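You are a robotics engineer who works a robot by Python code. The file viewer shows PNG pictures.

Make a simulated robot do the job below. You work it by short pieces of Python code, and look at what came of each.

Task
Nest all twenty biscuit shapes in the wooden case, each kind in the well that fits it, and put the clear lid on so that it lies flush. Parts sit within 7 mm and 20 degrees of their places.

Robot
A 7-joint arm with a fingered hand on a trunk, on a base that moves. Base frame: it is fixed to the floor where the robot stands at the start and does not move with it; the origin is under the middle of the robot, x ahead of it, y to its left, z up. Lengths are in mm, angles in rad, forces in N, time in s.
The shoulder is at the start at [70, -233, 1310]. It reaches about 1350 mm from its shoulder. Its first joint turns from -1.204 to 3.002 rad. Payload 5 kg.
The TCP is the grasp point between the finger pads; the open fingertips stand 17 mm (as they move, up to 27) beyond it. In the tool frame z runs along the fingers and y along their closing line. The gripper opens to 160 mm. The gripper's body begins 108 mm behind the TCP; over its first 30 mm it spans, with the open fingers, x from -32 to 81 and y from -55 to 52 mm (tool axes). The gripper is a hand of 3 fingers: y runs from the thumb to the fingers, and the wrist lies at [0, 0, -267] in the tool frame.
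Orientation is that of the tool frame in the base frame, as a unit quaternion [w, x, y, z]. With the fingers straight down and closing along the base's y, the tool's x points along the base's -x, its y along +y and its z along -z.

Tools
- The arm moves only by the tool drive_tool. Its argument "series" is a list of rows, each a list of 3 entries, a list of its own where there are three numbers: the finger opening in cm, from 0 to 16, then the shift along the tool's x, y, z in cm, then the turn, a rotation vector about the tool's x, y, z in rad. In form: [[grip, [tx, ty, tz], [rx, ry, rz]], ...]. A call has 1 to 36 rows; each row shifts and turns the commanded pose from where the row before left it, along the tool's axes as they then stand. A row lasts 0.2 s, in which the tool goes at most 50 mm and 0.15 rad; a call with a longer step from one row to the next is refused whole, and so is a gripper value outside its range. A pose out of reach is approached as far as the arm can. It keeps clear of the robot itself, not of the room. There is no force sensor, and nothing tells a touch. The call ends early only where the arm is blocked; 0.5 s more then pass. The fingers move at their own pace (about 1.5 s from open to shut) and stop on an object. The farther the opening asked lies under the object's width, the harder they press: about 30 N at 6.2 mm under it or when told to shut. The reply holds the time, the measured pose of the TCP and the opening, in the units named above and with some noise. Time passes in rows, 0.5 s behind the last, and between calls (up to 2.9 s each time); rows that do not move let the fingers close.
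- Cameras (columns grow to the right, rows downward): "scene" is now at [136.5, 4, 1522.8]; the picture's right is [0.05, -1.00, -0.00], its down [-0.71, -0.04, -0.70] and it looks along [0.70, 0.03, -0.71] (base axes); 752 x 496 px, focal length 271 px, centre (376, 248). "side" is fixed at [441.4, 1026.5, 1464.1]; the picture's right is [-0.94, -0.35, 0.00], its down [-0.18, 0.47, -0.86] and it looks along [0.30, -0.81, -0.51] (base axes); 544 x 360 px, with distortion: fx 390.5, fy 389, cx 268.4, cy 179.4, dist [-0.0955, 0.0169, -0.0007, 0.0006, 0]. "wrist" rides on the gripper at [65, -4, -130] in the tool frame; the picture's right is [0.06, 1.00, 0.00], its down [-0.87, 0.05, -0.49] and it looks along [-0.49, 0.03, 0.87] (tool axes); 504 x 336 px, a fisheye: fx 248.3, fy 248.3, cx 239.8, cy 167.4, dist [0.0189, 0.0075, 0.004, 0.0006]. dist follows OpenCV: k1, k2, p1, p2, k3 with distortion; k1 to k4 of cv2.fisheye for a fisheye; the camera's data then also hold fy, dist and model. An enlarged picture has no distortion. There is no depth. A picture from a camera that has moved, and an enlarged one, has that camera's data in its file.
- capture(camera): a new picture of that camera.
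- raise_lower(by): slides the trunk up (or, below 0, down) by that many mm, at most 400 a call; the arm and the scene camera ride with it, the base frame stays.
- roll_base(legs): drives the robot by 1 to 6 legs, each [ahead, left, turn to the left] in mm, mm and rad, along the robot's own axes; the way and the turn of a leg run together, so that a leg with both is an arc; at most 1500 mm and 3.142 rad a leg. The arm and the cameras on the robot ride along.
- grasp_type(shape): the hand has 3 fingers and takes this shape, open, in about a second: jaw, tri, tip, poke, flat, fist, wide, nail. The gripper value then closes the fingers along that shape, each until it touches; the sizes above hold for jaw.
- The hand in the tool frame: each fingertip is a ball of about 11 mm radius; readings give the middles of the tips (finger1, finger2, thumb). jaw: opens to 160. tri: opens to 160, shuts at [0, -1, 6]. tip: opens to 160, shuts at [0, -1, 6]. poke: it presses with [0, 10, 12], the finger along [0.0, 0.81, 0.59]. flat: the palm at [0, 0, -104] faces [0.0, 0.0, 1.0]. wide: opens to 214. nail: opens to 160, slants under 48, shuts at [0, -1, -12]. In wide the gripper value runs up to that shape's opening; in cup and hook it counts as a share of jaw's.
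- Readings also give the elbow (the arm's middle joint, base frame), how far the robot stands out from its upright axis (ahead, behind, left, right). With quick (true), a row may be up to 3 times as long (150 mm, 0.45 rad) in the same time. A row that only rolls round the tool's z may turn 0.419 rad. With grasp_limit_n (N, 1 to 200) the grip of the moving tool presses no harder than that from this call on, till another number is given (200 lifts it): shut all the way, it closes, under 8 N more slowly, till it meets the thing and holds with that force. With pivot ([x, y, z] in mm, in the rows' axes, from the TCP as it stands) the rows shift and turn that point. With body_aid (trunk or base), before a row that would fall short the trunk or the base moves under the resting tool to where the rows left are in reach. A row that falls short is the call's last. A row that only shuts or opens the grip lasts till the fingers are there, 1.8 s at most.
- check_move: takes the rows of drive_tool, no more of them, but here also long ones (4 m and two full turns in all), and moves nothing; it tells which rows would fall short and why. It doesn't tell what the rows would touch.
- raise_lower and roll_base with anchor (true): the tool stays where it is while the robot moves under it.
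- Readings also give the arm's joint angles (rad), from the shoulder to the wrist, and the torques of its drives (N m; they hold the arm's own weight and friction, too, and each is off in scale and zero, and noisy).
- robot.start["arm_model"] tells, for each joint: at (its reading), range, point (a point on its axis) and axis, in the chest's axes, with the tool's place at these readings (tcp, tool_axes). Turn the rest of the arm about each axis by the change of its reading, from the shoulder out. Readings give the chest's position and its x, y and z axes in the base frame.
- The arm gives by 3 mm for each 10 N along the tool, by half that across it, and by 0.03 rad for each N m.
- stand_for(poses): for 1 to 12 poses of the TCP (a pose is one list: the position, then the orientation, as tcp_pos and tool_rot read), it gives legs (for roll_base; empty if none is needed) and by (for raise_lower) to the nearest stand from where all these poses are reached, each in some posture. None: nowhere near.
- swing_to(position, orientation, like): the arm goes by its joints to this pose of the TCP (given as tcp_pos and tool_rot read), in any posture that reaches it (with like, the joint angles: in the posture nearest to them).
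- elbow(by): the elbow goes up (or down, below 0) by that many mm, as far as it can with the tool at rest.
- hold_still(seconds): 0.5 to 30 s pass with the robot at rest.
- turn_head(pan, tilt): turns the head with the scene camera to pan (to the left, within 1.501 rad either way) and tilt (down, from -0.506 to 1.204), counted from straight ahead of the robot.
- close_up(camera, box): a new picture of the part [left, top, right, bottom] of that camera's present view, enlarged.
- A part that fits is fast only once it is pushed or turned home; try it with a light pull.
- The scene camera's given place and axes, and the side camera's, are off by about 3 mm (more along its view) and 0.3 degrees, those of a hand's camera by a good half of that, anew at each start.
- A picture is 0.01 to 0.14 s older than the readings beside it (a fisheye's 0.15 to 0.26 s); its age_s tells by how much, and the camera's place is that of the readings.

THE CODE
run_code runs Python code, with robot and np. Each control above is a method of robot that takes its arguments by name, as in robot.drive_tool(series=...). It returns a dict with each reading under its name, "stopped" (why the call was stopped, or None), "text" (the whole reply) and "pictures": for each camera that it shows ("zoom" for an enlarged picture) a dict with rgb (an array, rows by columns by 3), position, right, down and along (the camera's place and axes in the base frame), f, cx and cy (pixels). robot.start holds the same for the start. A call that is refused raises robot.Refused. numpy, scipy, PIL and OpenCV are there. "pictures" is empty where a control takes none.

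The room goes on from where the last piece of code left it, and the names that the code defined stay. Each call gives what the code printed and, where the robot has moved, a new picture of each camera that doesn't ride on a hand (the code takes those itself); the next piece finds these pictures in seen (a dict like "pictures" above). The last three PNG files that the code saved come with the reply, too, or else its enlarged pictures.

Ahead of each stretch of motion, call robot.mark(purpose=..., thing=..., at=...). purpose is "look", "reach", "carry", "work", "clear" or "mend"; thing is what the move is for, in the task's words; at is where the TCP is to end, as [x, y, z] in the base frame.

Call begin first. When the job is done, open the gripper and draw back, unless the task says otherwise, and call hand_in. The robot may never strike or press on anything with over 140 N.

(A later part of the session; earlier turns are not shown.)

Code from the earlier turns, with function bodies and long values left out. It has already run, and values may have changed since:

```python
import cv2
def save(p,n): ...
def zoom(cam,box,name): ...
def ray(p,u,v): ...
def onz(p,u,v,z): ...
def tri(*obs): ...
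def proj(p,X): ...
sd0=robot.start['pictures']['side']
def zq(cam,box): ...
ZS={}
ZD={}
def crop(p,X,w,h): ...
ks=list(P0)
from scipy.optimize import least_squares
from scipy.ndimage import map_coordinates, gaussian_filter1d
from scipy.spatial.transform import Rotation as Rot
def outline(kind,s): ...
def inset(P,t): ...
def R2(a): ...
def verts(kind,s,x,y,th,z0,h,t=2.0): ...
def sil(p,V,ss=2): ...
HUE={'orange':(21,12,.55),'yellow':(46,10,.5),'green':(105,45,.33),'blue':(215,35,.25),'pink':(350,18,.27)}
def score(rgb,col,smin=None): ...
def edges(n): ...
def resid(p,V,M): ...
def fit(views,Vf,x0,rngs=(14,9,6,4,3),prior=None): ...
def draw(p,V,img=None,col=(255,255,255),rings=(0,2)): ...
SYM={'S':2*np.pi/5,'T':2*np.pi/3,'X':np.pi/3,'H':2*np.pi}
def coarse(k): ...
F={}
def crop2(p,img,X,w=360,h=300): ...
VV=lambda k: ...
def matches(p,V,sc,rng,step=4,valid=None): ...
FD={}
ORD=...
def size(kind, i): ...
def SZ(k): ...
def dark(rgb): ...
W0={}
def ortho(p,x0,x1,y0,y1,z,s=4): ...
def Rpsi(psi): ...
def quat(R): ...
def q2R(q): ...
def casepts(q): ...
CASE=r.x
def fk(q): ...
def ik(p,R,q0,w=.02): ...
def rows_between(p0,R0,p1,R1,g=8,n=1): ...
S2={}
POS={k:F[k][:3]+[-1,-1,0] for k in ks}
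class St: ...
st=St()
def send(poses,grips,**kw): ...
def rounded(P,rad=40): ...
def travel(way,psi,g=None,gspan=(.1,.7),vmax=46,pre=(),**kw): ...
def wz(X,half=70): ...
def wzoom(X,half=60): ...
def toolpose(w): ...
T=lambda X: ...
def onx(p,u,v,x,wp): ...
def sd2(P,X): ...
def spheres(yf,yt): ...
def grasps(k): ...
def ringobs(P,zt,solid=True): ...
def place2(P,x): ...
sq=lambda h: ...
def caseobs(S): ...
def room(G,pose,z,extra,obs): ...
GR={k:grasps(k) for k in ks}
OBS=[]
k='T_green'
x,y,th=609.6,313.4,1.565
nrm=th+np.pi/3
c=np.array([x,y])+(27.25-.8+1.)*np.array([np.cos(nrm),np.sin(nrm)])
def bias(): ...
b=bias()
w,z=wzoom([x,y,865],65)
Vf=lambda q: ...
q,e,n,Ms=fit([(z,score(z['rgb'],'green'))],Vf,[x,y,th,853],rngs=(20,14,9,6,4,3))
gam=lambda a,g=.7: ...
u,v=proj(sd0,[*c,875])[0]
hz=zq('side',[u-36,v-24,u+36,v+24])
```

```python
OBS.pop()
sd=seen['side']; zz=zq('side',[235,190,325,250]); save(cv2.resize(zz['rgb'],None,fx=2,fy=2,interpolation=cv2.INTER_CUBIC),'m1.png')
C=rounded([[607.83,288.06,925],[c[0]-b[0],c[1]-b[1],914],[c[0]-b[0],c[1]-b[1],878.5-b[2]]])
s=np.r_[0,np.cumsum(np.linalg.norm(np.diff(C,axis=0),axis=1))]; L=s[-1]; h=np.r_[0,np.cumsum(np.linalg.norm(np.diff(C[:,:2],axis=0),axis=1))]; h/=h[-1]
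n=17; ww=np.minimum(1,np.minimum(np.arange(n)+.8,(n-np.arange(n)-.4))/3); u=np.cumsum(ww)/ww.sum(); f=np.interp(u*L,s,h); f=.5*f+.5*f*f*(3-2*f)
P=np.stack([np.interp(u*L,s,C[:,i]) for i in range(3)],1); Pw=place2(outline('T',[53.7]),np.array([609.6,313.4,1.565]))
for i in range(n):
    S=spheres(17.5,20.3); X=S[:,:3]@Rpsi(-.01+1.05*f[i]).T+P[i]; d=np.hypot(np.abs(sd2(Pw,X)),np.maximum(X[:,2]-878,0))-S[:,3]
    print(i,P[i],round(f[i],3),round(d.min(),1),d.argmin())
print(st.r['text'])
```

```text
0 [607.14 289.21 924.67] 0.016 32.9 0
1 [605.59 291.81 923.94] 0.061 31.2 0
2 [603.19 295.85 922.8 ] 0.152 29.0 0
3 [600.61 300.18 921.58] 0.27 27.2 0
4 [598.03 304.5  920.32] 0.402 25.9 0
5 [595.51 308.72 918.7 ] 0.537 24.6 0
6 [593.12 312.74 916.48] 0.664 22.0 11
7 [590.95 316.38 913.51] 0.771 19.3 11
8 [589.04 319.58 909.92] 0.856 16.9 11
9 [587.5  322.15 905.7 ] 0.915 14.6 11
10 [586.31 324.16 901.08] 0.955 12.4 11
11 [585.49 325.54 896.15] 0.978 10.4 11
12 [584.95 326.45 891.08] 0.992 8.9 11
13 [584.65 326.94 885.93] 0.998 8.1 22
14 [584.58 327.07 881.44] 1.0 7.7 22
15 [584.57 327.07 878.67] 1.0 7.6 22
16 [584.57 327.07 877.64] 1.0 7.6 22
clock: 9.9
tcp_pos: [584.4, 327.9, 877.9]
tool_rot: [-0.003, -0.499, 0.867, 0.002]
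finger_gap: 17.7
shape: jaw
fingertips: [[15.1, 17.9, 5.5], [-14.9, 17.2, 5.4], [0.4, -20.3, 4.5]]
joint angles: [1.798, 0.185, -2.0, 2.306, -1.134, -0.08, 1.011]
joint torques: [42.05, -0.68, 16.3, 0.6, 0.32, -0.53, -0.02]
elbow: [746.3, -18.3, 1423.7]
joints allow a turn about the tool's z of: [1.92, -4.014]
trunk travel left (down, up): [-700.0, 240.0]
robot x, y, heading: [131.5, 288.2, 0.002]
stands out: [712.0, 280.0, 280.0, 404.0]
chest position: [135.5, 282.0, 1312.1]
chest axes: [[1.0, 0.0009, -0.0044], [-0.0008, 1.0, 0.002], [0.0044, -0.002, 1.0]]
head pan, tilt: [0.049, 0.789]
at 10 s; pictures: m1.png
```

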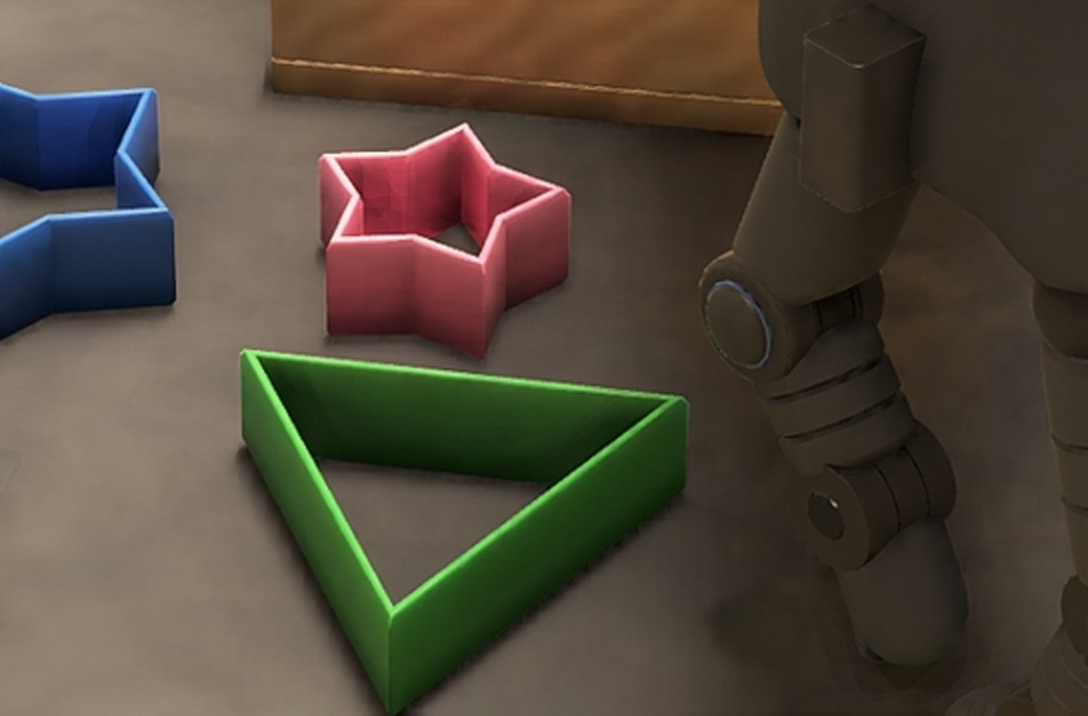

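```python
def score(rgb,col,smin=None):
    im=cv2.GaussianBlur(rgb.astype(np.float32)/255,(0,0),.7)
    if col=='pink':
        R,G,B=im[...,0],im[...,1],im[...,2]; S=R+G+B+.05
        return np.clip(((R-G)/S-.085)/.07,0,1)*np.clip(((B-G)/S+.035)/.03,0,1)
    hsv=cv2.cvtColor(im,cv2.COLOR_RGB2HSV); h0,w_,s0=HUE[col]; s0=smin or s0
    dh=np.abs((hsv[...,0]-h0+180)%360-180)
    return np.clip((w_*1.3-dh)/(.6*w_),0,1)*np.clip((hsv[...,1]-s0)/.25+.5,0,1)*np.clip((hsv[...,2]-.04)/.06,0,1)
def cover(p,V,col):
    m=sil(p,V,1)>0; m=cv2.erode(m.astype(np.uint8),np.ones((3,3)))>0
    return (score(p['rgb'],col)[m]>.4).mean() if m.any() else 0
ZT=853.
PV=lambda k,x,z=None:verts(k[0],SZ(k),x[0],x[1],x[2],ZT if z is None else z,25,1.6)
def sidez(X,a=39):
    u,v=proj(sd0,X)[0]; return zq('side',[u-a,v-a*2/3,u+a,v+a*2/3])
for j in ks: print(j,round(cover(sidez([*POS[j][:2],866]),PV(j,FD[j]),j[2:]),2),end='; ')
Q=np.array([onz(zz,u/2,v/2,878) for u,v in [(243,350),(689,398),(391,613)]]); c_=Q.mean(0); d=Q[2]-c_; x0=[*c_[:2],np.arctan2(d[1],d[0])]
zs=sidez([*c_[:2],866],48); q,e,n,_=fit([(zs,score(zs['rgb'],'green'))],lambda q:PV('T_green',q),x0); print('\n',q,e,n)
POS['T_green']=q+[3,-1,0]
w=robot.capture(camera='wrist')['pictures']['wrist']; save(np.hstack([draw(zs,PV('T_green',q))[:336],gam(w['rgb'])]),'m1.png')
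k='T_green'
def pinch(k,i):
    kind=k[0]; s=SZ(k)
    if kind=='T': ph=np.pi/3+i*2*np.pi/3; o=(s[0]/2-.8+1.)*np.array([np.cos(ph),np.sin(ph)])
    return dict(ph=ph,o=o,yf=10.8,yt=12.8,gap=1.6)
tab=lambda k:[caseobs]+[ringobs(place2(outline(j[0],SZ(j)),POS[j]),878) for j in TODO if j!=k]
TODO=list(ks)
for i in range(3):
    G=pinch(k,i); print(i,np.degrees(POS[k][2]+G['ph']-np.pi/2),room(G,POS[k],878.5,7,tab(k)),'| well',np.degrees(W0['T'][2]+G['ph']-np.pi/2),room(G,W0['T'][:3],886.5,4,[caseobs]))
```

```text
S_orange 1.0; S_blue 0.99; S_green 1.0; S_pink 0.95; S_yellow 1.0; H_yellow 0.98; H_orange 1.0; H_blue 0.99; H_green 1.0; H_pink 0.46; T_green 0.0; T_pink 0.22; T_yellow 1.0; T_blue 0.0; T_orange 1.0; X_pink 0.0; X_yellow 1.0; X_orange 0.91; X_green 0.19; X_blue 0.99; 
 [701.52 308.99   1.75] 1.293272548965616 218
0 70.25491324288865 54.210604212595726 | well -18.776291766345675 -10.092611966246832
1 190.25491324288868 0.5405786856851869 | well 101.22370823365434 -11.6
2 310.2549132428886 54.1219969161599 | well 221.22370823365426 34.131476568757016
at 10 s; pictures: m1.png
```

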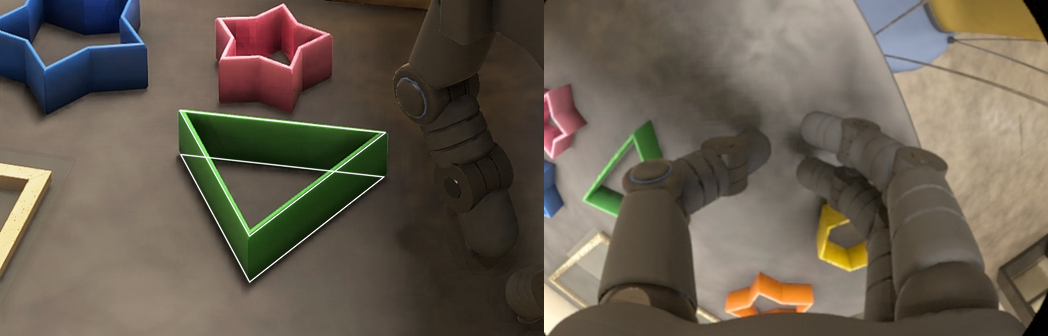

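```python
def travel(way,psi,g=None,gspan=(.15,.7),vmax=46,pre=(),post=(),R1=None,**kw):
    C=rounded([st.p]+list(way)); s=np.r_[0,np.cumsum(np.linalg.norm(np.diff(C,axis=0),axis=1))]
    ss=np.linspace(0,s[-1],400); C=np.stack([np.interp(ss,s,C[:,i]) for i in range(3)],1)
    h=np.r_[0,np.cumsum(np.linalg.norm(np.diff(C[:,:2],axis=0),axis=1))]; f=h/h[-1] if h[-1]>1e-6 else ss/ss[-1]; dpsi=psi-st.psi
    tilt0=Rot.from_matrix(Rpsi(st.psi).T@st.R).as_rotvec(); tilt1=np.zeros(3) if R1 is None else Rot.from_matrix(Rpsi(psi).T@R1).as_rotvec()
    ang=np.hypot(dpsi,np.linalg.norm(tilt1-tilt0))
    tau=np.r_[0,np.cumsum(np.maximum(np.diff(ss)/vmax,np.diff(f)*ang/.145))]
    for n in range(3,37):
        w=np.minimum(1,np.minimum(np.arange(n)+.9,(n-np.arange(n)-.3))/2.6)
        if w.sum()>=tau[-1]: break
    u=np.cumsum(w)/w.sum()*tau[-1]; P=np.stack([np.interp(u,tau,C[:,i]) for i in range(3)],1); fi=np.interp(u,tau,f)
    g0=pre[-1] if len(pre) else st.g; g=g0 if g is None else g
    G=np.round(g0+(g-g0)*np.clip((fi-gspan[0])/(gspan[1]-gspan[0]),0,1),3)
    poses=[(st.p,st.R)]*len(pre)+[(P[i],Rpsi(st.psi+dpsi*fi[i])@Rot.from_rotvec(tilt0+(tilt1-tilt0)*fi[i]).as_matrix()) for i in range(n)]
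    poses+=[poses[-1]]*len(post); st.psi=psi
    return send(poses,list(pre)+list(G)+list(post),**kw)
def gpose(G,x): return R2(x[2])@G['o']+x[:2], x[2]+G['ph']-np.pi/2
def near(a,ref): return a+2*np.pi*np.round((ref-a)/(2*np.pi))
def look(k,x0=None,z0=None):
    x0=POS[k] if x0 is None else x0; V=PV(k,x0,z0); R=np.abs(V[:,:2]-V[:,:2].mean(0)).max()
    w,z=wzoom(V.mean(0),R*1.15+12)
    q,e,n,_=fit([(z,score(z['rgb'],k[2:]))],lambda q:PV(k,q,z0),x0,rngs=(25,16,10,6,4,3))
    q4,e4,n4,_=fit([(z,score(z['rgb'],k[2:]))],lambda q:PV(k,q,q[3]),[*q,ZT if z0 is None else z0],rngs=(6,4,3))
    print(' look',k,q,'d',q-x0,round(e,2),n,'| free z',q4,round(e4,2))
    return q,w,z,e,n
k='T_green'; G=pinch(k,0); c,psi=gpose(G,POS[k]); psi=near(psi,1); b=bias()
robot.mark(purpose='mend',thing='largest triangle biscuit shape (green), which has moved',at=[*c,915])
travel([st.p+[0,0,45],[c[0]-b[0],c[1]-b[1],920]],psi,g=1.6)
q,w,z,e,n=look(k); OBS.append((k,z,w,q)); save(draw(z,PV(k,q),gam(z['rgb'])),'m1.png')
```

```text
t=11.4 n=5 tcp=[679.9, 317.3, 920.4] err=[2.44 1.52 0.4 ] rot=[1.64 1.15 6.41] gap=17.7 q=[ 1.87  0.27 -1.98  2.17 -1.14  0.06  0.62] elb=[ 730.  -65. 1459.]
 look T_green [706.92 305.69   1.74] d [ 2.39 -2.29 -0.01] 0.2 251 | free z [707.02 305.9    1.75 851.28] 0.16
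at 11 s; pictures: scene, side, m1.png
```

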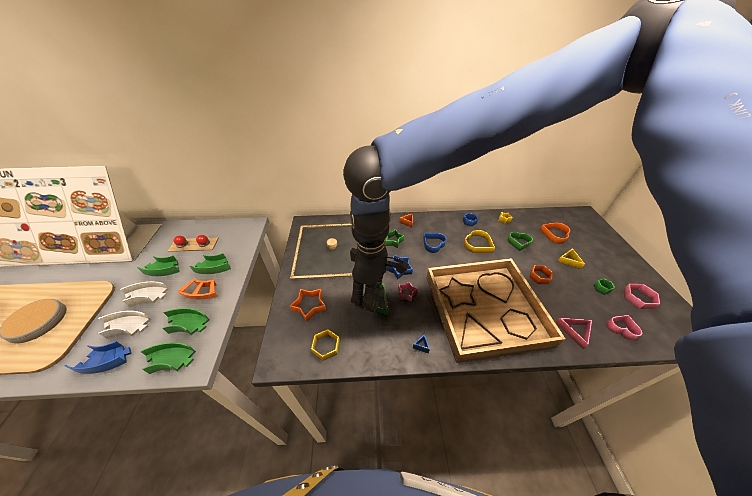

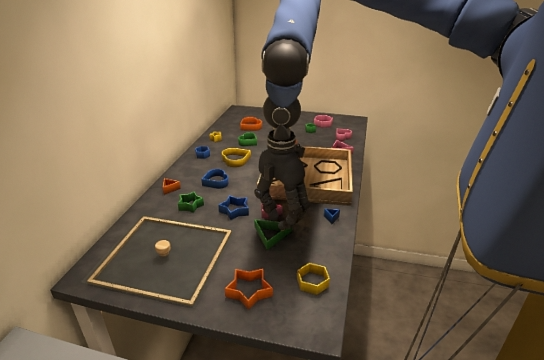

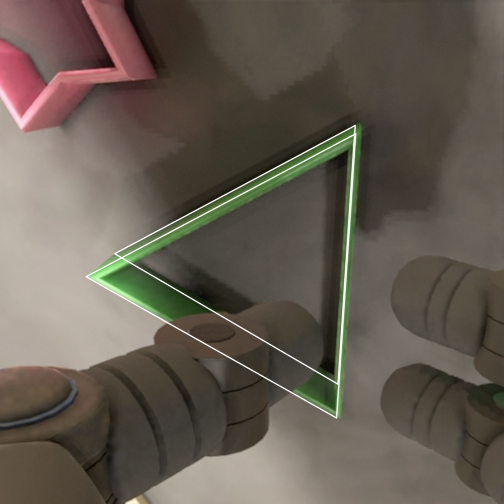

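```python
w2=robot.capture(camera='wrist')['pictures']['wrist']; print(w2['position'],w['position'],np.abs(w2['rgb'].astype(int)-w['rgb']).mean(),bias())
def show(z,V,Ms=None,s=2,sc=None):
    p=dict(z); p.update(rgb=cv2.resize(gam(z['rgb']),None,fx=s,fy=s,interpolation=cv2.INTER_CUBIC),f=z['f']*s,cx=(z['cx']+.5)*s-.5,cy=(z['cy']+.5)*s-.5)
    img=p['rgb'].copy()
    for v in (V if isinstance(V,list) else [V]): img=draw(p,v,img,rings=(0,1,2))
    if Ms is not None:
        for M in Ms:
            for a in M[2]: cv2.circle(img,tuple(np.round((a+.5)*s-.5).astype(int)),2,(255,0,0),-1)
    return img
w,z=wzoom(PV(k,q).mean(0),62); sc_=score(z['rgb'],'green')
q,e,n,Ms=fit([(z,sc_)],lambda q:PV(k,q),q,rngs=(10,6,4,3)); print(q,e,n)
save(np.hstack([show(z,PV(k,q),Ms,1.6),cv2.resize(np.dstack([(sc_*255).astype(np.uint8)]*3),None,fx=1.6,fy=1.6)]),'m1.png')
```

```text
[ 661.5  254.1 1051.7] [ 661.5  254.1 1051.7] 1.9632188523557572 [2.33 1.02 1.51]
[706.86 305.72   1.74] 0.25040045556212576 308
at 11 s; pictures: m1.png
```

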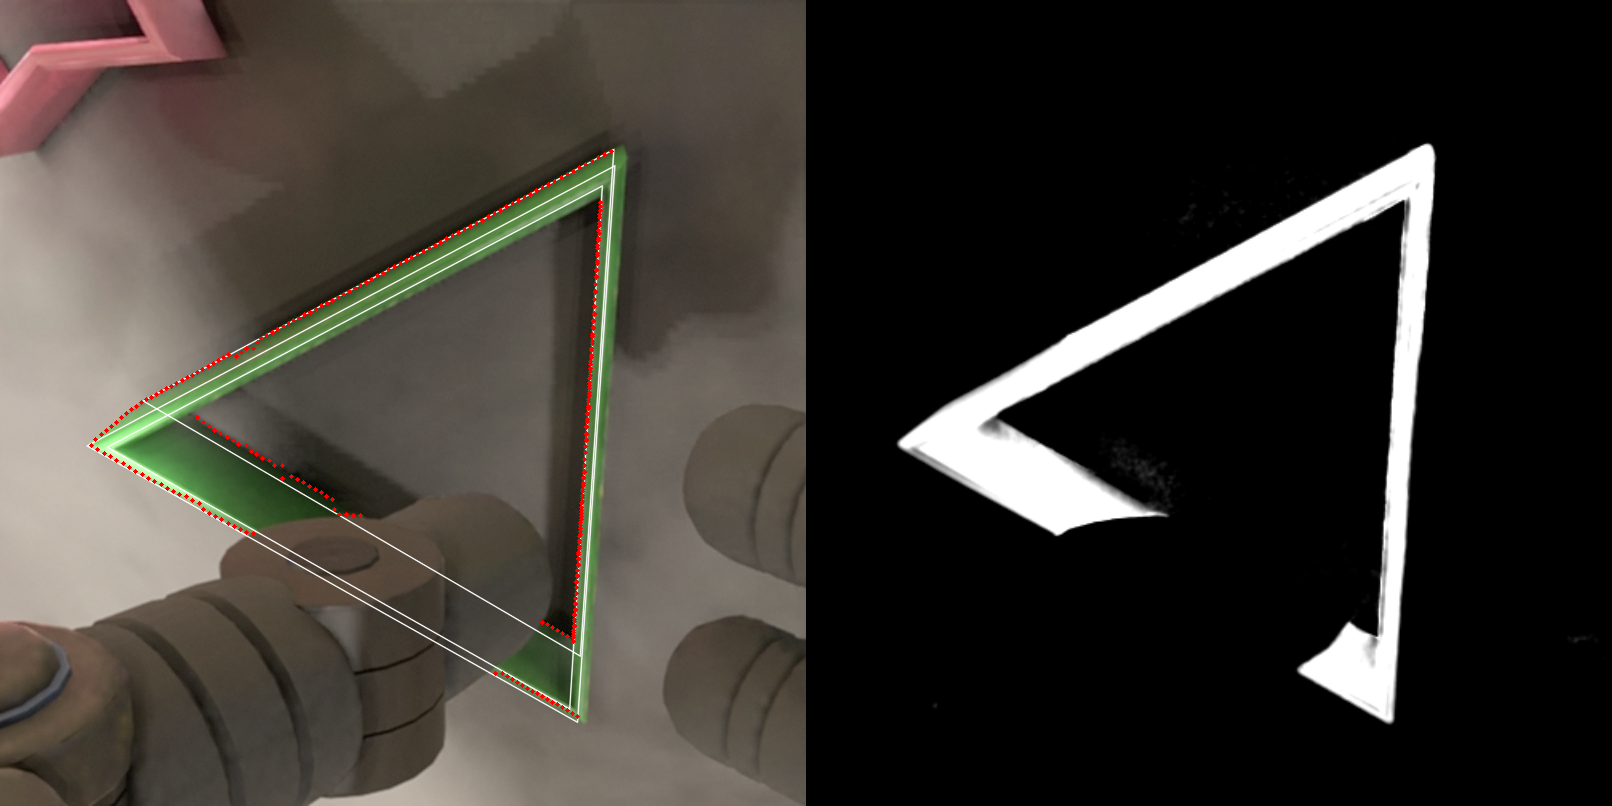

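```python
a=cv2.resize(S2['T_green']['rgb'][60:440,180:560],(760,760),interpolation=cv2.INTER_CUBIC)
V=PV(k,q); _,z1=wzoom(V[np.argmin(proj(z,V[:3])[:,1])],18); _,z2=wzoom(V[np.argmin(proj(z,V[:3])[:,0])],18)
save(np.hstack([gam(a),cv2.resize(np.vstack([gam(z1['rgb']),gam(z2['rgb'])]),(380,760))]),'m1.png'); print(z1['f'],z2['f'])
_,z3=wzoom([*POS['S_pink'][:2],866],42); z4=sidez([*POS['X_yellow'][:2],866],26)
save(np.hstack([gam(z3['rgb']),cv2.resize(gam(z4['rgb']),(766,504))]),'m2.png')
```

```text
1880.2 1880.2
at 11 s; pictures: m1.png, m2.png
```

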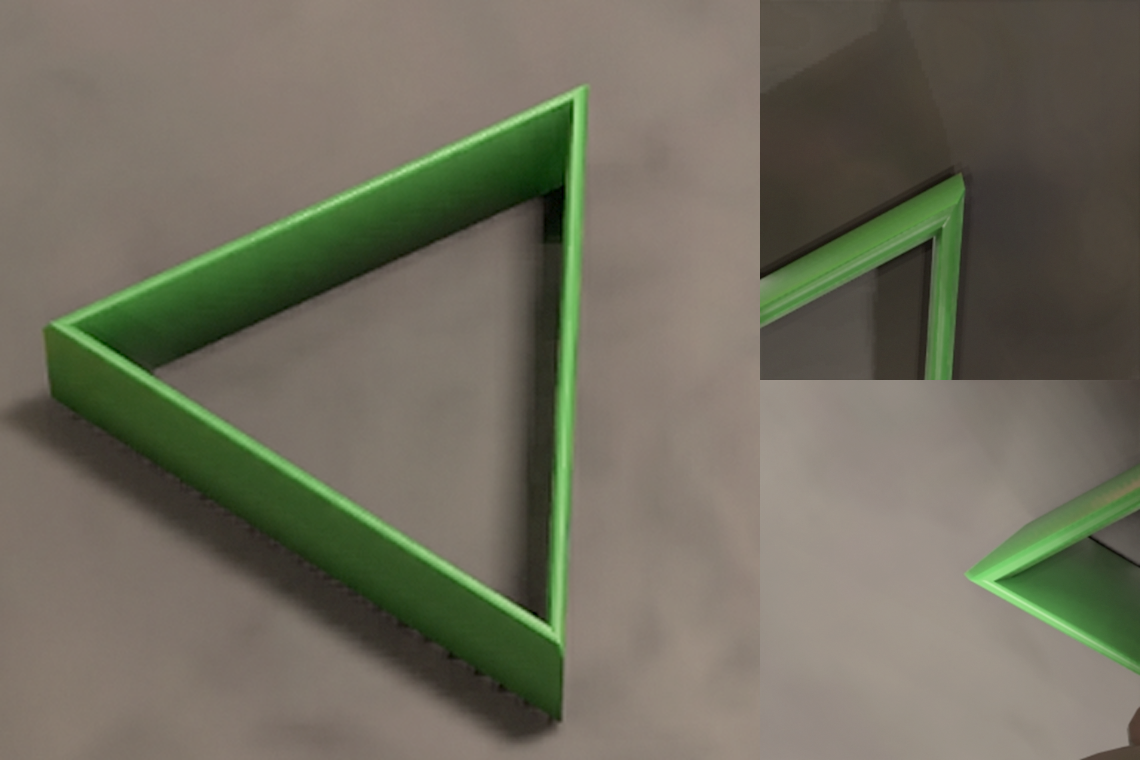

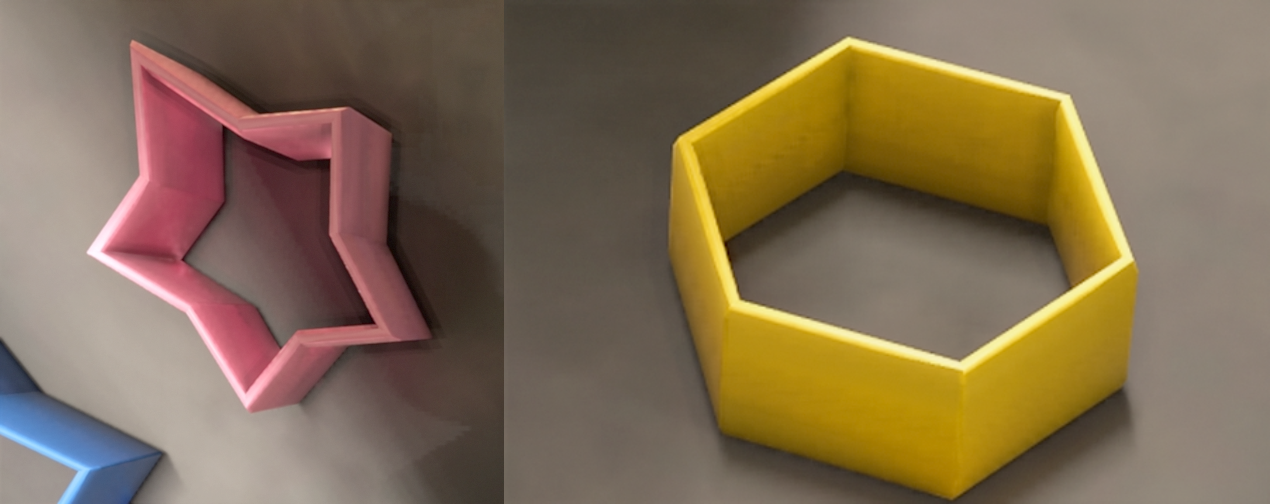

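```python
class VA(np.ndarray): pass
def mk(V,m):
    V=np.asarray(V).view(VA); V.m=m; return V
def body(kind,s,prof):
    P=outline(kind,s); return np.vstack([np.c_[inset(P,a),np.full(len(P),b)] for a,b in prof])
def pverts(kind,s,x,y,th,z0,prof):
    B=body(kind,s,prof); return mk(np.c_[B[:,:2]@R2(th).T+[x,y],B[:,2]+z0],len(prof))
def nrings(V): return getattr(V,'m',4)
def order(V): return [0,1,3,2] if not hasattr(V,'m') else list(range(V.m))
def sil(p,V,ss=2):
    m_=nrings(V); o=order(V); V=np.asarray(V); n=len(V)//m_; uv=proj(p,V); H,W=p['rgb'].shape[:2]; m=np.zeros((H*ss,W*ss),np.uint8)
    U=np.clip(np.round(((uv+.5)*ss-.5)*16),-1e6,1e6).astype(np.int32)
    for i in range(n):
        j=(i+1)%n
        for r in range(m_):
            a,b=o[r]*n,o[(r+1)%m_]*n; cv2.fillConvexPoly(m,U[[a+i,a+j,b+j,b+i]],1,cv2.LINE_8,4)
    return m
def siledges(p,V):
    # mesh edges where one face looks to the camera and the other away
    m=nrings(V); o=order(V); V=np.asarray(V); n=len(V)//m; idx=np.array(o)[:,None]*n+np.arange(n)[None]
    A=V[idx];B=np.roll(A,-1,1);C=np.roll(A,-1,0);D=np.roll(B,-1,0); Nn=np.cross(D-A,C-B); fr=((np.array(p['position'])-(A+B+C+D)/4)*Nn).sum(2)>0
    E=[]
    for r in range(m):
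        for i in range(n):
            if fr[r,i]!=fr[r-1,i]: E.append((idx[r,i],idx[r,(i+1)%n]))
            if fr[r,i]!=fr[r,i-1]: E.append((idx[r,i],idx[(r+1)%m,i]))
    return np.array(E)
def matches(p,V,sc,rng,step=3,valid=None):
    E=siledges(p,V); m=sil(p,V); V=np.asarray(V); uv=proj(p,V); H,W=sc.shape
    I=[];T=[]
    for a,b in E:
        L=np.linalg.norm(uv[a]-uv[b]); k=int(min(L,900)/step)
        for t in (np.arange(k)+.5)/max(k,1): I.append((a,b));T.append(t)
    I=np.array(I);T=np.array(T)[:,None]
    X=V[I[:,0]]*(1-T)+V[I[:,1]]*T; q=proj(p,X); d=proj(p,X+.001*(V[I[:,1]]-V[I[:,0]]))-q; d/=np.linalg.norm(d,axis=1)[:,None]; N=np.c_[-d[:,1],d[:,0]]
    g=lambda w:map_coordinates(m,[(w[:,1]+.5)*2-.5,(w[:,0]+.5)*2-.5],order=0)
    A=g(q+1.2*N);B=g(q-1.2*N); ok=(A!=B)&(q[:,0]>3)&(q[:,0]<W-4)&(q[:,1]>3)&(q[:,1]<H-4)
    N[A>B]*=-1; I,T,q,N=I[ok],T[ok],q[ok],N[ok]; tot=len(q)
    s=np.arange(-rng-2,rng+2.01,.5); w=q[:,None]+s[None,:,None]*N[:,None]
    pr=map_coordinates(sc,[w[...,1],w[...,0]],order=1,mode='nearest'); gr=-gaussian_filter1d(pr,1.6,axis=1,order=1,mode='nearest')
    gw=gr*(1-.4*(s/(rng+2))**2); k=np.clip(gw.argmax(1),1,len(s)-2); r=np.arange(len(k))
    y0,y1,y2=gr[r,k-1],gr[r,k],gr[r,k+1]; off=s[k]+.5*np.clip(.5*(y0-y2)/(y0-2*y1+y2-1e-9),-1,1)
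    ok=(y1>.06)&(np.abs(off)<rng+1); tq=q+off[:,None]*N
    if rng<=4:
        s=np.arange(-6,6.01,.5); w=tq[:,None]+s[None,:,None]*N[:,None]
        pr=np.stack([map_coordinates(p['rgb'][...,c].astype(np.float32),[w[...,1],w[...,0]],order=1,mode='nearest') for c in range(3)],-1)
        gm=np.linalg.norm(gaussian_filter1d(pr,1.2,axis=1,order=1,mode='nearest'),axis=2); gw=gm*((s>=-2.5)&(s<=2))
        k=np.clip(gw.argmax(1),1,len(s)-2); y0,y1,y2=gm[r,k-1],gm[r,k],gm[r,k+1]
        tq=tq+(s[k]+.5*np.clip(.5*(y0-y2)/(y0-2*y1+y2-1e-9),-1,1))[:,None]*N
    if valid is not None:
        o=tq+4*N; ok&=map_coordinates(valid,[o[:,1],o[:,0]],order=0,mode='nearest')>0
    return I[ok],T[ok],tq[ok],N[ok]
def resid(p,V,M):
    V=np.asarray(V); I,T,q,N=M; return ((proj(p,V[I[:,0]]*(1-T)+V[I[:,1]]*T)-q)*N).sum(1)
def draw(p,V,img=None,col=(255,255,255),rings=None):
    img=p['rgb'].copy() if img is None else img; E=siledges(p,V); uv=np.clip(np.round(proj(p,np.asarray(V))*16),-1e6,1e6).astype(int)
    for a,b in E: cv2.line(img,tuple(uv[a]),tuple(uv[b]),col,1,cv2.LINE_AA,4)
    return img
def PROF(t,h,c,hc,cb,hb): return [(0,h-hc),(c,h),(t-c,h),(t,h-hc),(t,hb),(t-cb,0),(cb,0),(0,hb)]
def multifit(items,g0,Vg,rngs=(8,6,4,3,3),prior=None):
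    # items: (picture,score,start pose); shared parameters g
    ng=len(g0); x=np.r_[g0,np.concatenate([it[2] for it in items])]; ix=np.cumsum([ng]+[len(it[2]) for it in items])
    for rng in rngs:
        Ms=[matches(it[0],Vg(x[:ng],x[ix[i]:ix[i+1]],i),it[1],rng) for i,it in enumerate(items)]
        f=lambda y:np.concatenate([resid(it[0],Vg(y[:ng],y[ix[i]:ix[i+1]],i),Ms[i]) for i,it in enumerate(items)]+([prior(y)] if prior else []))
        r=least_squares(f,x,loss='cauchy' if rng<7 else 'soft_l1',f_scale=max(.7,rng/5),x_scale='jac',max_nfev=25); x=r.x
    return x[:ng],[x[ix[i]:ix[i+1]] for i in range(len(items))],np.median(np.abs(r.fun)),Ms
sg=lambda p:score(p['rgb'],'green')
items=[(ZS[k],sg(ZS[k]),F[k][:3]),(ZD[k],sg(ZD[k]),FD[k][:3]),(S2[k],sg(S2[k]),[608.1,314.5,1.56]),(zs,sg(zs),[701.5,309,1.75]),(OBS[0][1],sg(OBS[0][1]),[609.6,313.3,1.565]),(z,sg(z),q)]
Vg=lambda g,x,i:pverts('T',[g[0]],*x,853,PROF(*g[1:]))
g,xs,e,Ms=multifit(items,[55.5,2.8,25.5,.9,1.5,.5,1.5],Vg,prior=lambda y:[(y[4]-1.5)*.5,(y[6]-1.5)*.5]); print(g,xs,e)
save(np.hstack([show(z,Vg(g,xs[5],0),None,1.6),show(OBS[0][1],Vg(g,xs[4],0),None,1.6)]),'m1.png')
```

```text
[55.81  3.06 26.05  1.4   3.11  0.32  2.29] [array([609.51, 315.85,   1.56]), array([606.39, 315.39,   1.56]), array([608.58, 314.75,   1.56]), array([701.55, 308.6 ,   1.75]), array([610.49, 313.91,   1.57]), array([706.15, 306.16,   1.75])] 0.22628897942580128
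at 11 s; pictures: m1.png
```

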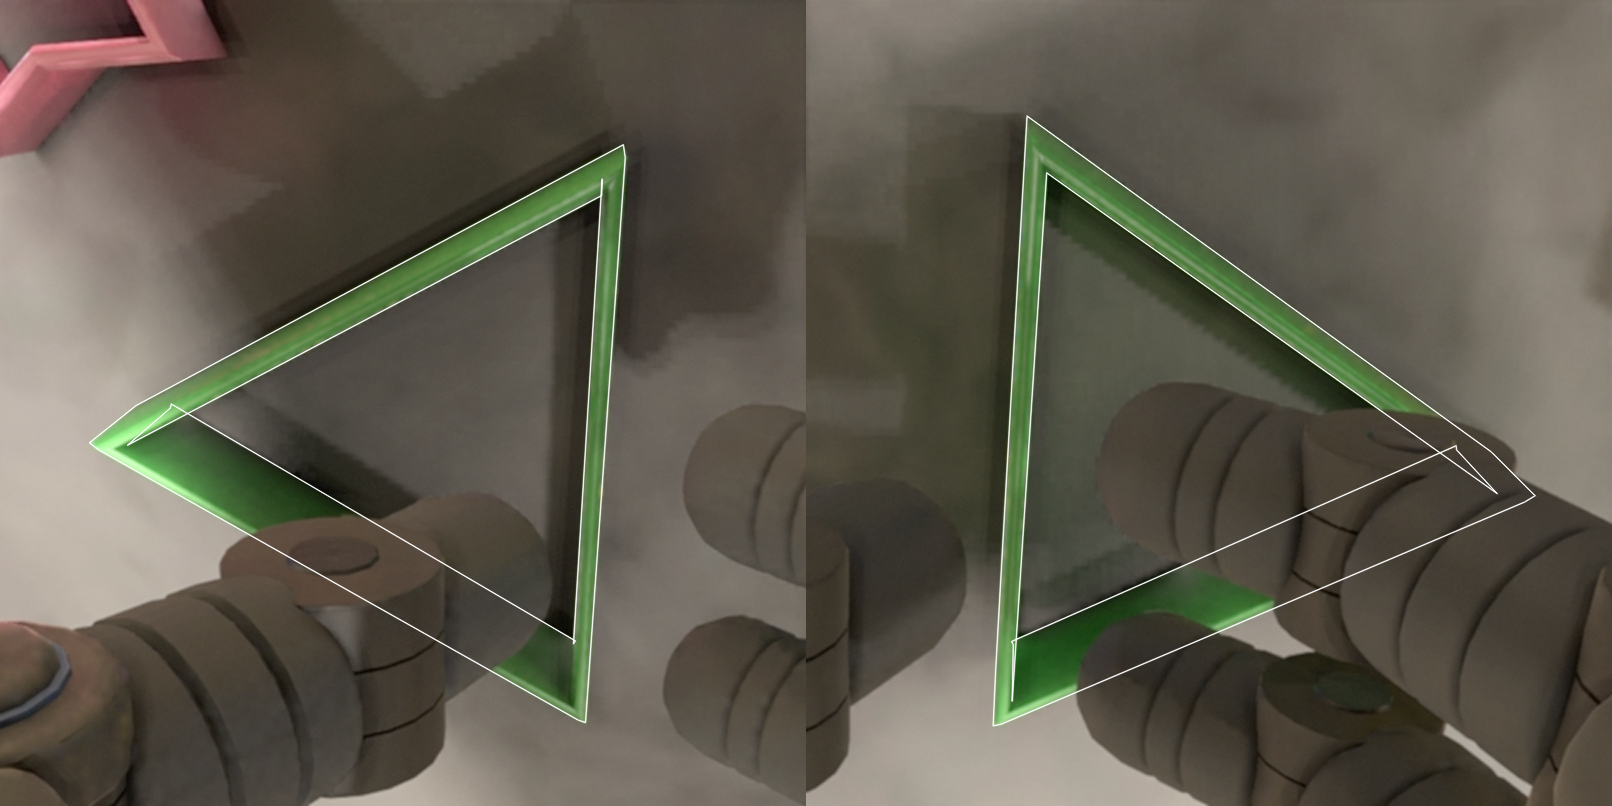

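```python
PR=[(0,23),(1.35,26),(1.65,26),(3,23),(3,0),(0,0)]
RES={}
for j in ks:
    s_=lambda p:score(p['rgb'],j[2:])
    items=[(ZD[j],s_(ZD[j]),FD[j][:3])]+([(ZS[j],s_(ZS[j]),F[j][:3])] if j!='X_yellow' else [])+([(S2[j],s_(S2[j]),F[j][:3]+[-1,-1,0])] if j in S2 else [])
    if j=='T_pink': items=items[1:]
    g,xs,e,Ms=multifit(items,np.array(SZ(j))+.5,lambda g,x,i:pverts(j[0],g,*x,853,PR),rngs=(8,6,4,3)); RES[j]=(g,xs)
    print(j,g,'old',np.array(SZ(j)),round(e,2),xs[-1],xs[-1]-xs[0])
for j in 'SHTX':
    s=W0[j][5:]; print(j,'well inner',inset(outline(j,s),3.)[:2])
```

```text
S_orange [51.3  31.75] old [50.8  30.45] 0.31 [684.82 497.33   0.69] [ 3.05  0.18 -0.  ]
S_blue [44.39 27.58] old [44.   26.37] 0.29 [834.53 239.09   0.47] [ 3.65 -2.19 -0.01]
S_green [37.64 23.34] old [37.2  22.29] 0.26 [962.4  260.24   1.07] [ 4.6  -2.54  0.  ]
S_pink [30.72 18.  ] old [30.4  18.21] 0.8 [737.44 218.95   1.04] [ 2.11 -1.46 -0.  ]
S_yellow [24.01 14.93] old [23.6  14.13] 0.22 [1096.18 -162.99    0.52] [ 4.77 -5.36 -0.  ]
H_yellow [14.76 34.6  63.49] old [15.1 33.5 63.1] 0.37 [962.3  -30.96  -2.31] [ 3.8  -4.12 -0.01]
H_orange [15.02 30.35 58.2 ] old [15.1 29.5 57.3] 0.2 [1020.22 -328.8     1.03] [ 4.87 -4.12 -0.02]
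H_blue [15.07 26.31 52.34] old [15.1 25.5 51.5] 0.24 [948.23 114.76   0.82] [ 4.15 -3.39  0.  ]
H_green [14.99 22.35 46.71] old [15.1 21.5 45.7] 0.19 [ 978.78 -181.72    2.9 ] [ 3.9  -4.42 -0.  ]
H_pink [15.1  18.41 41.12] old [15.1 17.5 39.9] 0.39 [ 649.66 -343.72    5.68] [ 3.08 -2.1   0.  ]
T_green [55.7] old [54.5] 0.41 [608.72 314.8    1.56] [ 2.29 -0.44 -0.  ]
T_pink [47.61] old [46.5] 0.55 [ 637.7  -220.01    1.02] [-1.06 -0.09  0.  ]
T_yellow [40.23] old [38.5] 0.24 [ 894.62 -316.28    1.68] [ 4.14 -3.35 -0.  ]
T_blue [23.75] old [22.5] 0.44 [578.03 186.03   1.81] [ 1.97 -1.01 -0.  ]
T_orange [31.94] old [30.5] 0.15 [1065.05  205.28    1.57] [ 5.43 -3.51 -0.01]
X_pink [40.48] old [39.5] 0.13 [ 755.95 -453.07    0.55] [ 3.19 -2.94 -0.01]
X_yellow [35.84] old [34.88] 0.49 [565.92 428.    -0.02] [ 2.39  0.33 -0.  ]
X_orange [31.19] old [30.26] 0.22 [ 821.09 -196.36    0.54] [ 2.43 -4.1  -0.01]
X_green [21.97] old [21.02] 0.26 [ 785.49 -364.3     0.89] [ 3.5 -2.6 -0. ]
X_blue [26.53] old [25.64] 0.25 [1080.66  -29.41    0.15] [ 4.85 -4.29  0.01]
S well inner [[53.39 -0.  ]
 [26.71 19.41]]
H well inner [[65.38  0.  ]
 [25.28 40.08]]
T well inner [[ 58.35   0.  ]
 [-29.18  50.53]]
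X well inner [[41.8  0. ]
 [20.9 36.2]]
at 11 s; pictures: none, as the robot has not moved
```

```python
def size(kind,i): return {'S':[51.2-6.8*i,31.7-4.2*i],'T':[55.75-8*i],'X':[40.4-4.62*i],'H':[15.05,34.3-4*i,63.7-5.65*i]}[kind]
BODY={j:body(j[0],SZ(j),PR) for j in ks}
def PV(k,x,z=None):
    B=BODY[k]; return mk(np.c_[B[:,:2]@R2(x[2]).T+x[:2],B[:,2]+(ZT if z is None else z)],6)
for j in ks:
    if j!='T_green': POS[j]=RES[j][1][-1]+([0,0,0] if j in S2 else [-.8,-1.3,0])
GR={j:grasps(j) for j in ks}
def pinch(k,i):
    s=SZ(k); ph=np.pi/3+i*2*np.pi/3; o=(s[0]/2-1.5+1.)*np.array([np.cos(ph),np.sin(ph)])
    return dict(ph=ph,o=o,yf=11.5,yt=13.5,gap=3.)
q,w,z,e,n=look(k,q); POS[k]=q
print(fit([(OBS[0][1],sg(OBS[0][1]))],lambda q:PV(k,q,q[3]),[610.5,313.9,1.57,853],rngs=(6,4,3))[:3])
G=pinch(k,0); c,psi=gpose(G,q); psi=near(psi,1); b=bias(); print(b)
robot.mark(purpose='reach',thing='largest triangle biscuit shape (green)',at=[*c,878.3])
tgt=np.r_[c,878.3]-b
travel([tgt+[0,0,25],tgt],psi,vmax=16)
print(bias()); q,w,z,e,n=look(k,q); OBS.append((k,z,w,q))
save(np.hstack([draw(z,PV(k,q),gam(z['rgb'])),cv2.resize(gam(sidez([*c,875],36)['rgb']),(766,504))]),'m1.png')
```

```text
look T_green [706.22 306.24   1.74] d [-0.64  0.52 -0.  ] 0.29 413 | free z [706.25 306.27   1.74 852.75] 0.27
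(array([610.66, 313.93,   1.57, 852.58]), np.float64(0.37409269508013626), 445)
[2.33 1.02 1.51]
 t=12.7 n=5 tcp=[678.4, 315.8, 876.8] err=[0.23 1.21 0.01] rot=[ 0.49  2.79 -0.09] gap=17.7 q=[ 1.82  0.26 -2.03  2.15 -1.12 -0.01  0.61] elb=[ 739.  -58. 1426.]
[1.84 0.96 0.1 ]
 look T_green [705.82 305.27   1.75] d [-0.4  -0.97  0.  ] 0.4 326 | free z [706.01 305.9    1.75 848.17] 0.19
at 13 s; pictures: scene, side, m1.png
```

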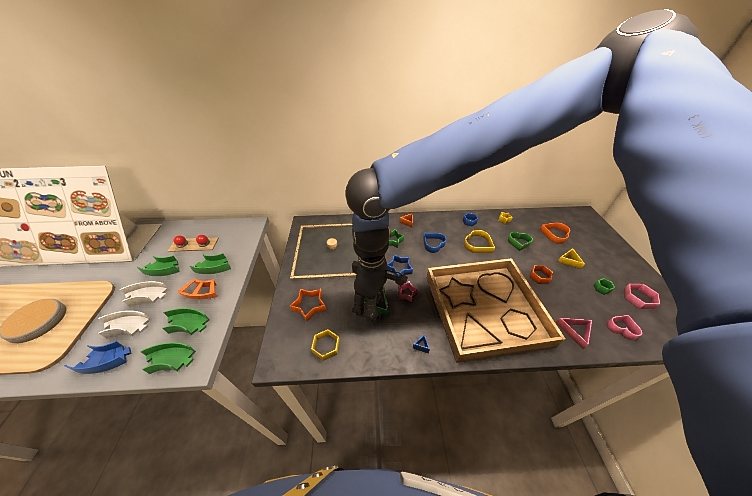

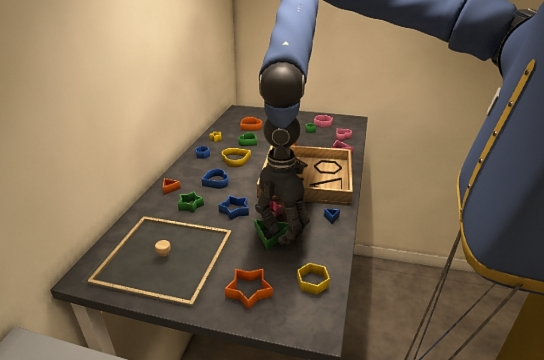

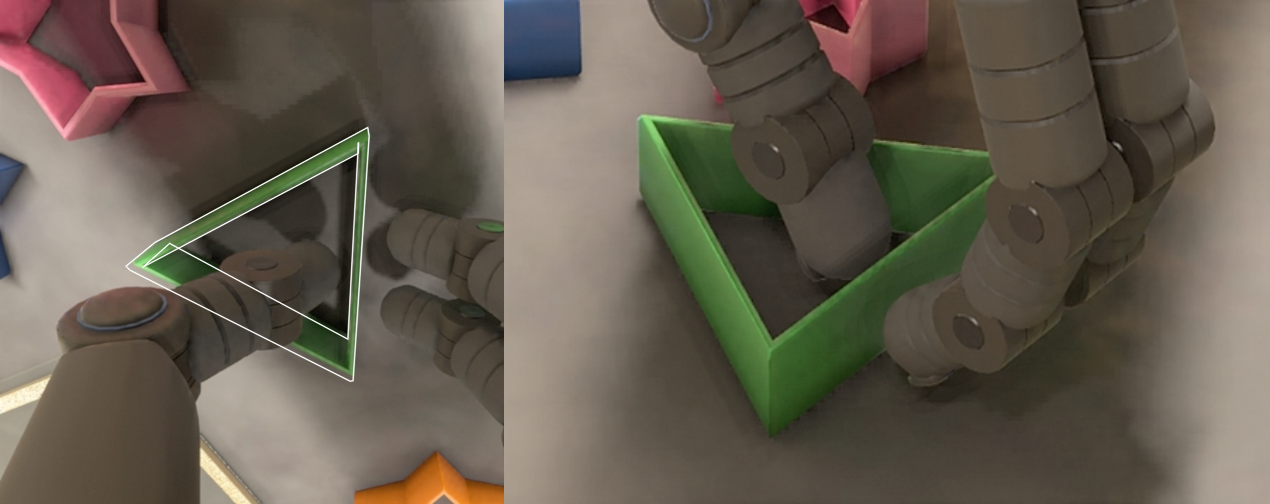

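```python
OBS.pop()
def close(N=8):
    r=send([(st.p,st.R)]*2,[0.,0.],grasp_limit_n=N); print(' tips',r['fingertips']); return r
def HV(k,h,pt,Rt):
    # h: piece frame in the tool frame: x,y,z of its base centre, yaw, two tilts
    Rh=np.diag([-1.,1,-1])@Rot.from_rotvec([h[4],h[5],0]).as_matrix()@Rot.from_euler('z',h[3]).as_matrix()
    return mk((BODY[k]@Rh.T+h[:3])@Rt.T+pt,6)
def h_from(x,pt,Rt,z0):
    Rh=np.diag([-1.,1,-1])@Rt.T@Rot.from_euler('z',x[2]).as_matrix(); yaw=np.arctan2(Rh[1,0],Rh[0,0]); tl=Rot.from_matrix(Rh@Rot.from_euler('z',-yaw).as_matrix()).as_rotvec()
    return np.r_[Rt.T@(np.r_[x[:2],z0]-pt),yaw,tl[:2]]
def inhand(k,h0,rngs=(20,12,8,4,3),half=None,zw=1.):
    w=robot.capture(camera='wrist')['pictures']['wrist']; pt,Rt=toolpose(w); V=np.asarray(HV(k,h0,pt,Rt)); R=np.linalg.norm(V-V.mean(0),axis=1).max()
    w,z=wzoom(V.mean(0),half or R+10)
    h,e,n,Ms=fit([(z,score(z['rgb'],k[2:]))],lambda h:HV(k,h,pt,Rt),h0,rngs=rngs,prior=lambda h:np.r_[(h[2]-h0[2])*zw,(h[4:]-h0[4:])*40])
    print(' inhand',k,h[:3],np.degrees(h[3:]),'d',h[:3]-h0[:3],np.degrees(h[3:]-h0[3:]),round(e,2),n)
    return h,z,pt,Rt,Ms
close(10)
w=robot.capture(camera='wrist')['pictures']['wrist']; pt,Rt=toolpose(w)
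h,z,pt,Rt,Ms=inhand(k,h_from(POS[k],pt,Rt,ZT)); H=h
save(show(z,HV(k,h,pt,Rt),None,1.4),'m1.png')
```

```text
t=14.2 n=2 tcp=[678.5, 315.8, 877.2] err=[0.33 1.21 0.41] rot=[ 1.64  1.15 -0.09] gap=1.5 q=[ 1.82  0.26 -2.02  2.15 -1.12 -0.01  0.61] elb=[ 740.  -56. 1425.]
 tips [[14.5, 10.1, 5.5], [-15.2, 11.1, 5.5], [0.7, -11.3, 4.2]]
 inhand T_green [  0.29 -25.02  24.79] [30.05 -1.04 -0.19] d [0.5  2.75 0.51] [ 0.02 -0.94 -0.29] 0.2 414
at 14 s; pictures: scene, side, m1.png
```

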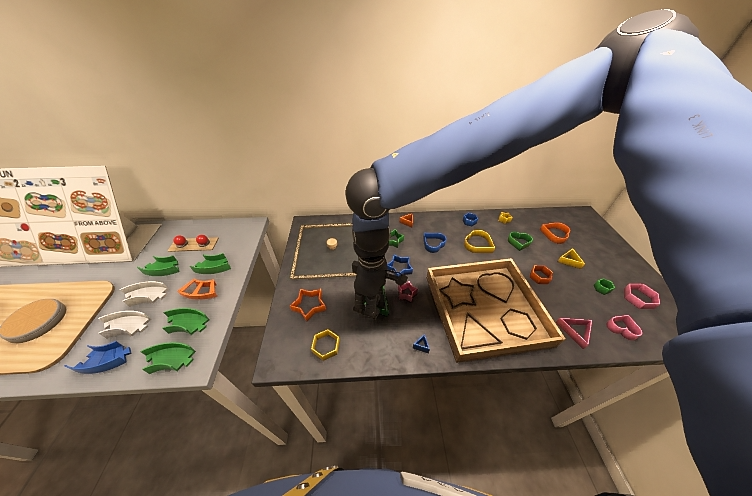

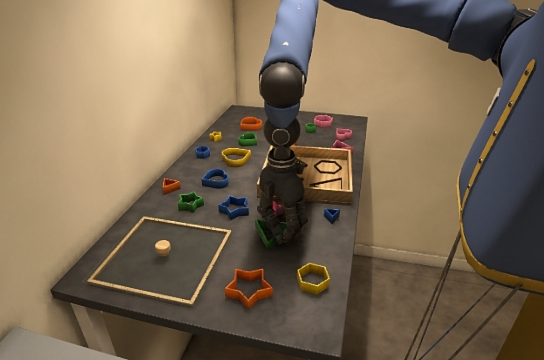

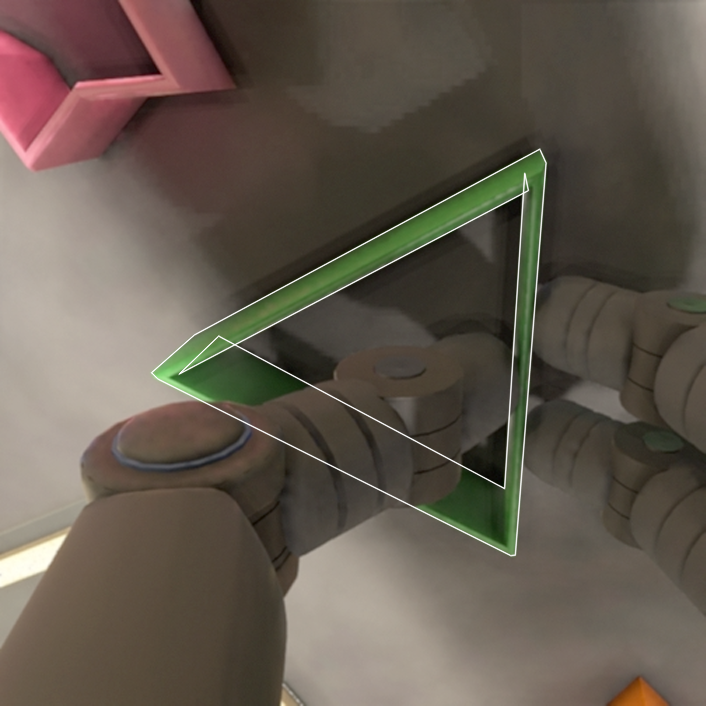

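```python
ZF=861.
def Rh_of(h): return np.diag([-1.,1,-1])@Rot.from_rotvec([h[4],h[5],0]).as_matrix()@Rot.from_euler('z',h[3]).as_matrix()
def tool_for(h,x,zb):
    R=Rot.from_euler('z',x[2]).as_matrix()@Rh_of(h).T; return np.r_[x[:2],zb]-R@h[:3],R
def psi_of(R,ref): return near(np.arctan2(R[1,1],R[0,1])-np.pi/2,ref)
WELL={j:W0[j][:3]+[-.8,-1.,0] for j in W0}
def WV(kind,x,z=None): return pverts(kind,W0[kind][5:],x[0],x[1],x[2],ZF if z is None else z,[(0,7),(3,7),(3,0),(0,0)])
def rest(n=2): return [st.g]*n
tx=WELL['T']+[0,0,4*np.pi/3]; p1,R1=tool_for(H,tx,874); psi=psi_of(R1,3.8); print(p1,psi)
robot.mark(purpose='carry',thing='largest triangle biscuit shape (green) to the triangle well',at=[*p1[:2],p1[2]-13])
b=np.array([1.5,1,.5]); p1=p1-b
travel([[*st.p[:2],958],[*p1[:2],958],p1],psi,post=[0,0])
h,z,pt,Rt,Ms=inhand(k,H,half=72); print(bias())
save(show(z,[HV(k,h,pt,Rt),WV('T',WELL['T'])],None,1.8),'m1.png')
```

```text
[629.65  25.72 899.24] 3.8601775236790172
 t=19.1 n=24 tcp=[629.0, 26.3, 897.9] err=[ 0.85  1.58 -0.84] rot=[-0.7   1.87 -3.62] gap=1.5 q=[ 1.96  0.86 -2.21  2.42 -1.17 -0.08 -2.39] elb=[ 568. -356. 1434.]
 inhand T_green [ -6.56 -24.16  33.28] [ 30.17   2.2  -12.69] d [-6.85  0.86  8.49] [  0.12   3.24 -12.5 ] 0.59 345
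[-0.42  1.07  0.45]
at 19 s; pictures: scene, side, m1.png
```

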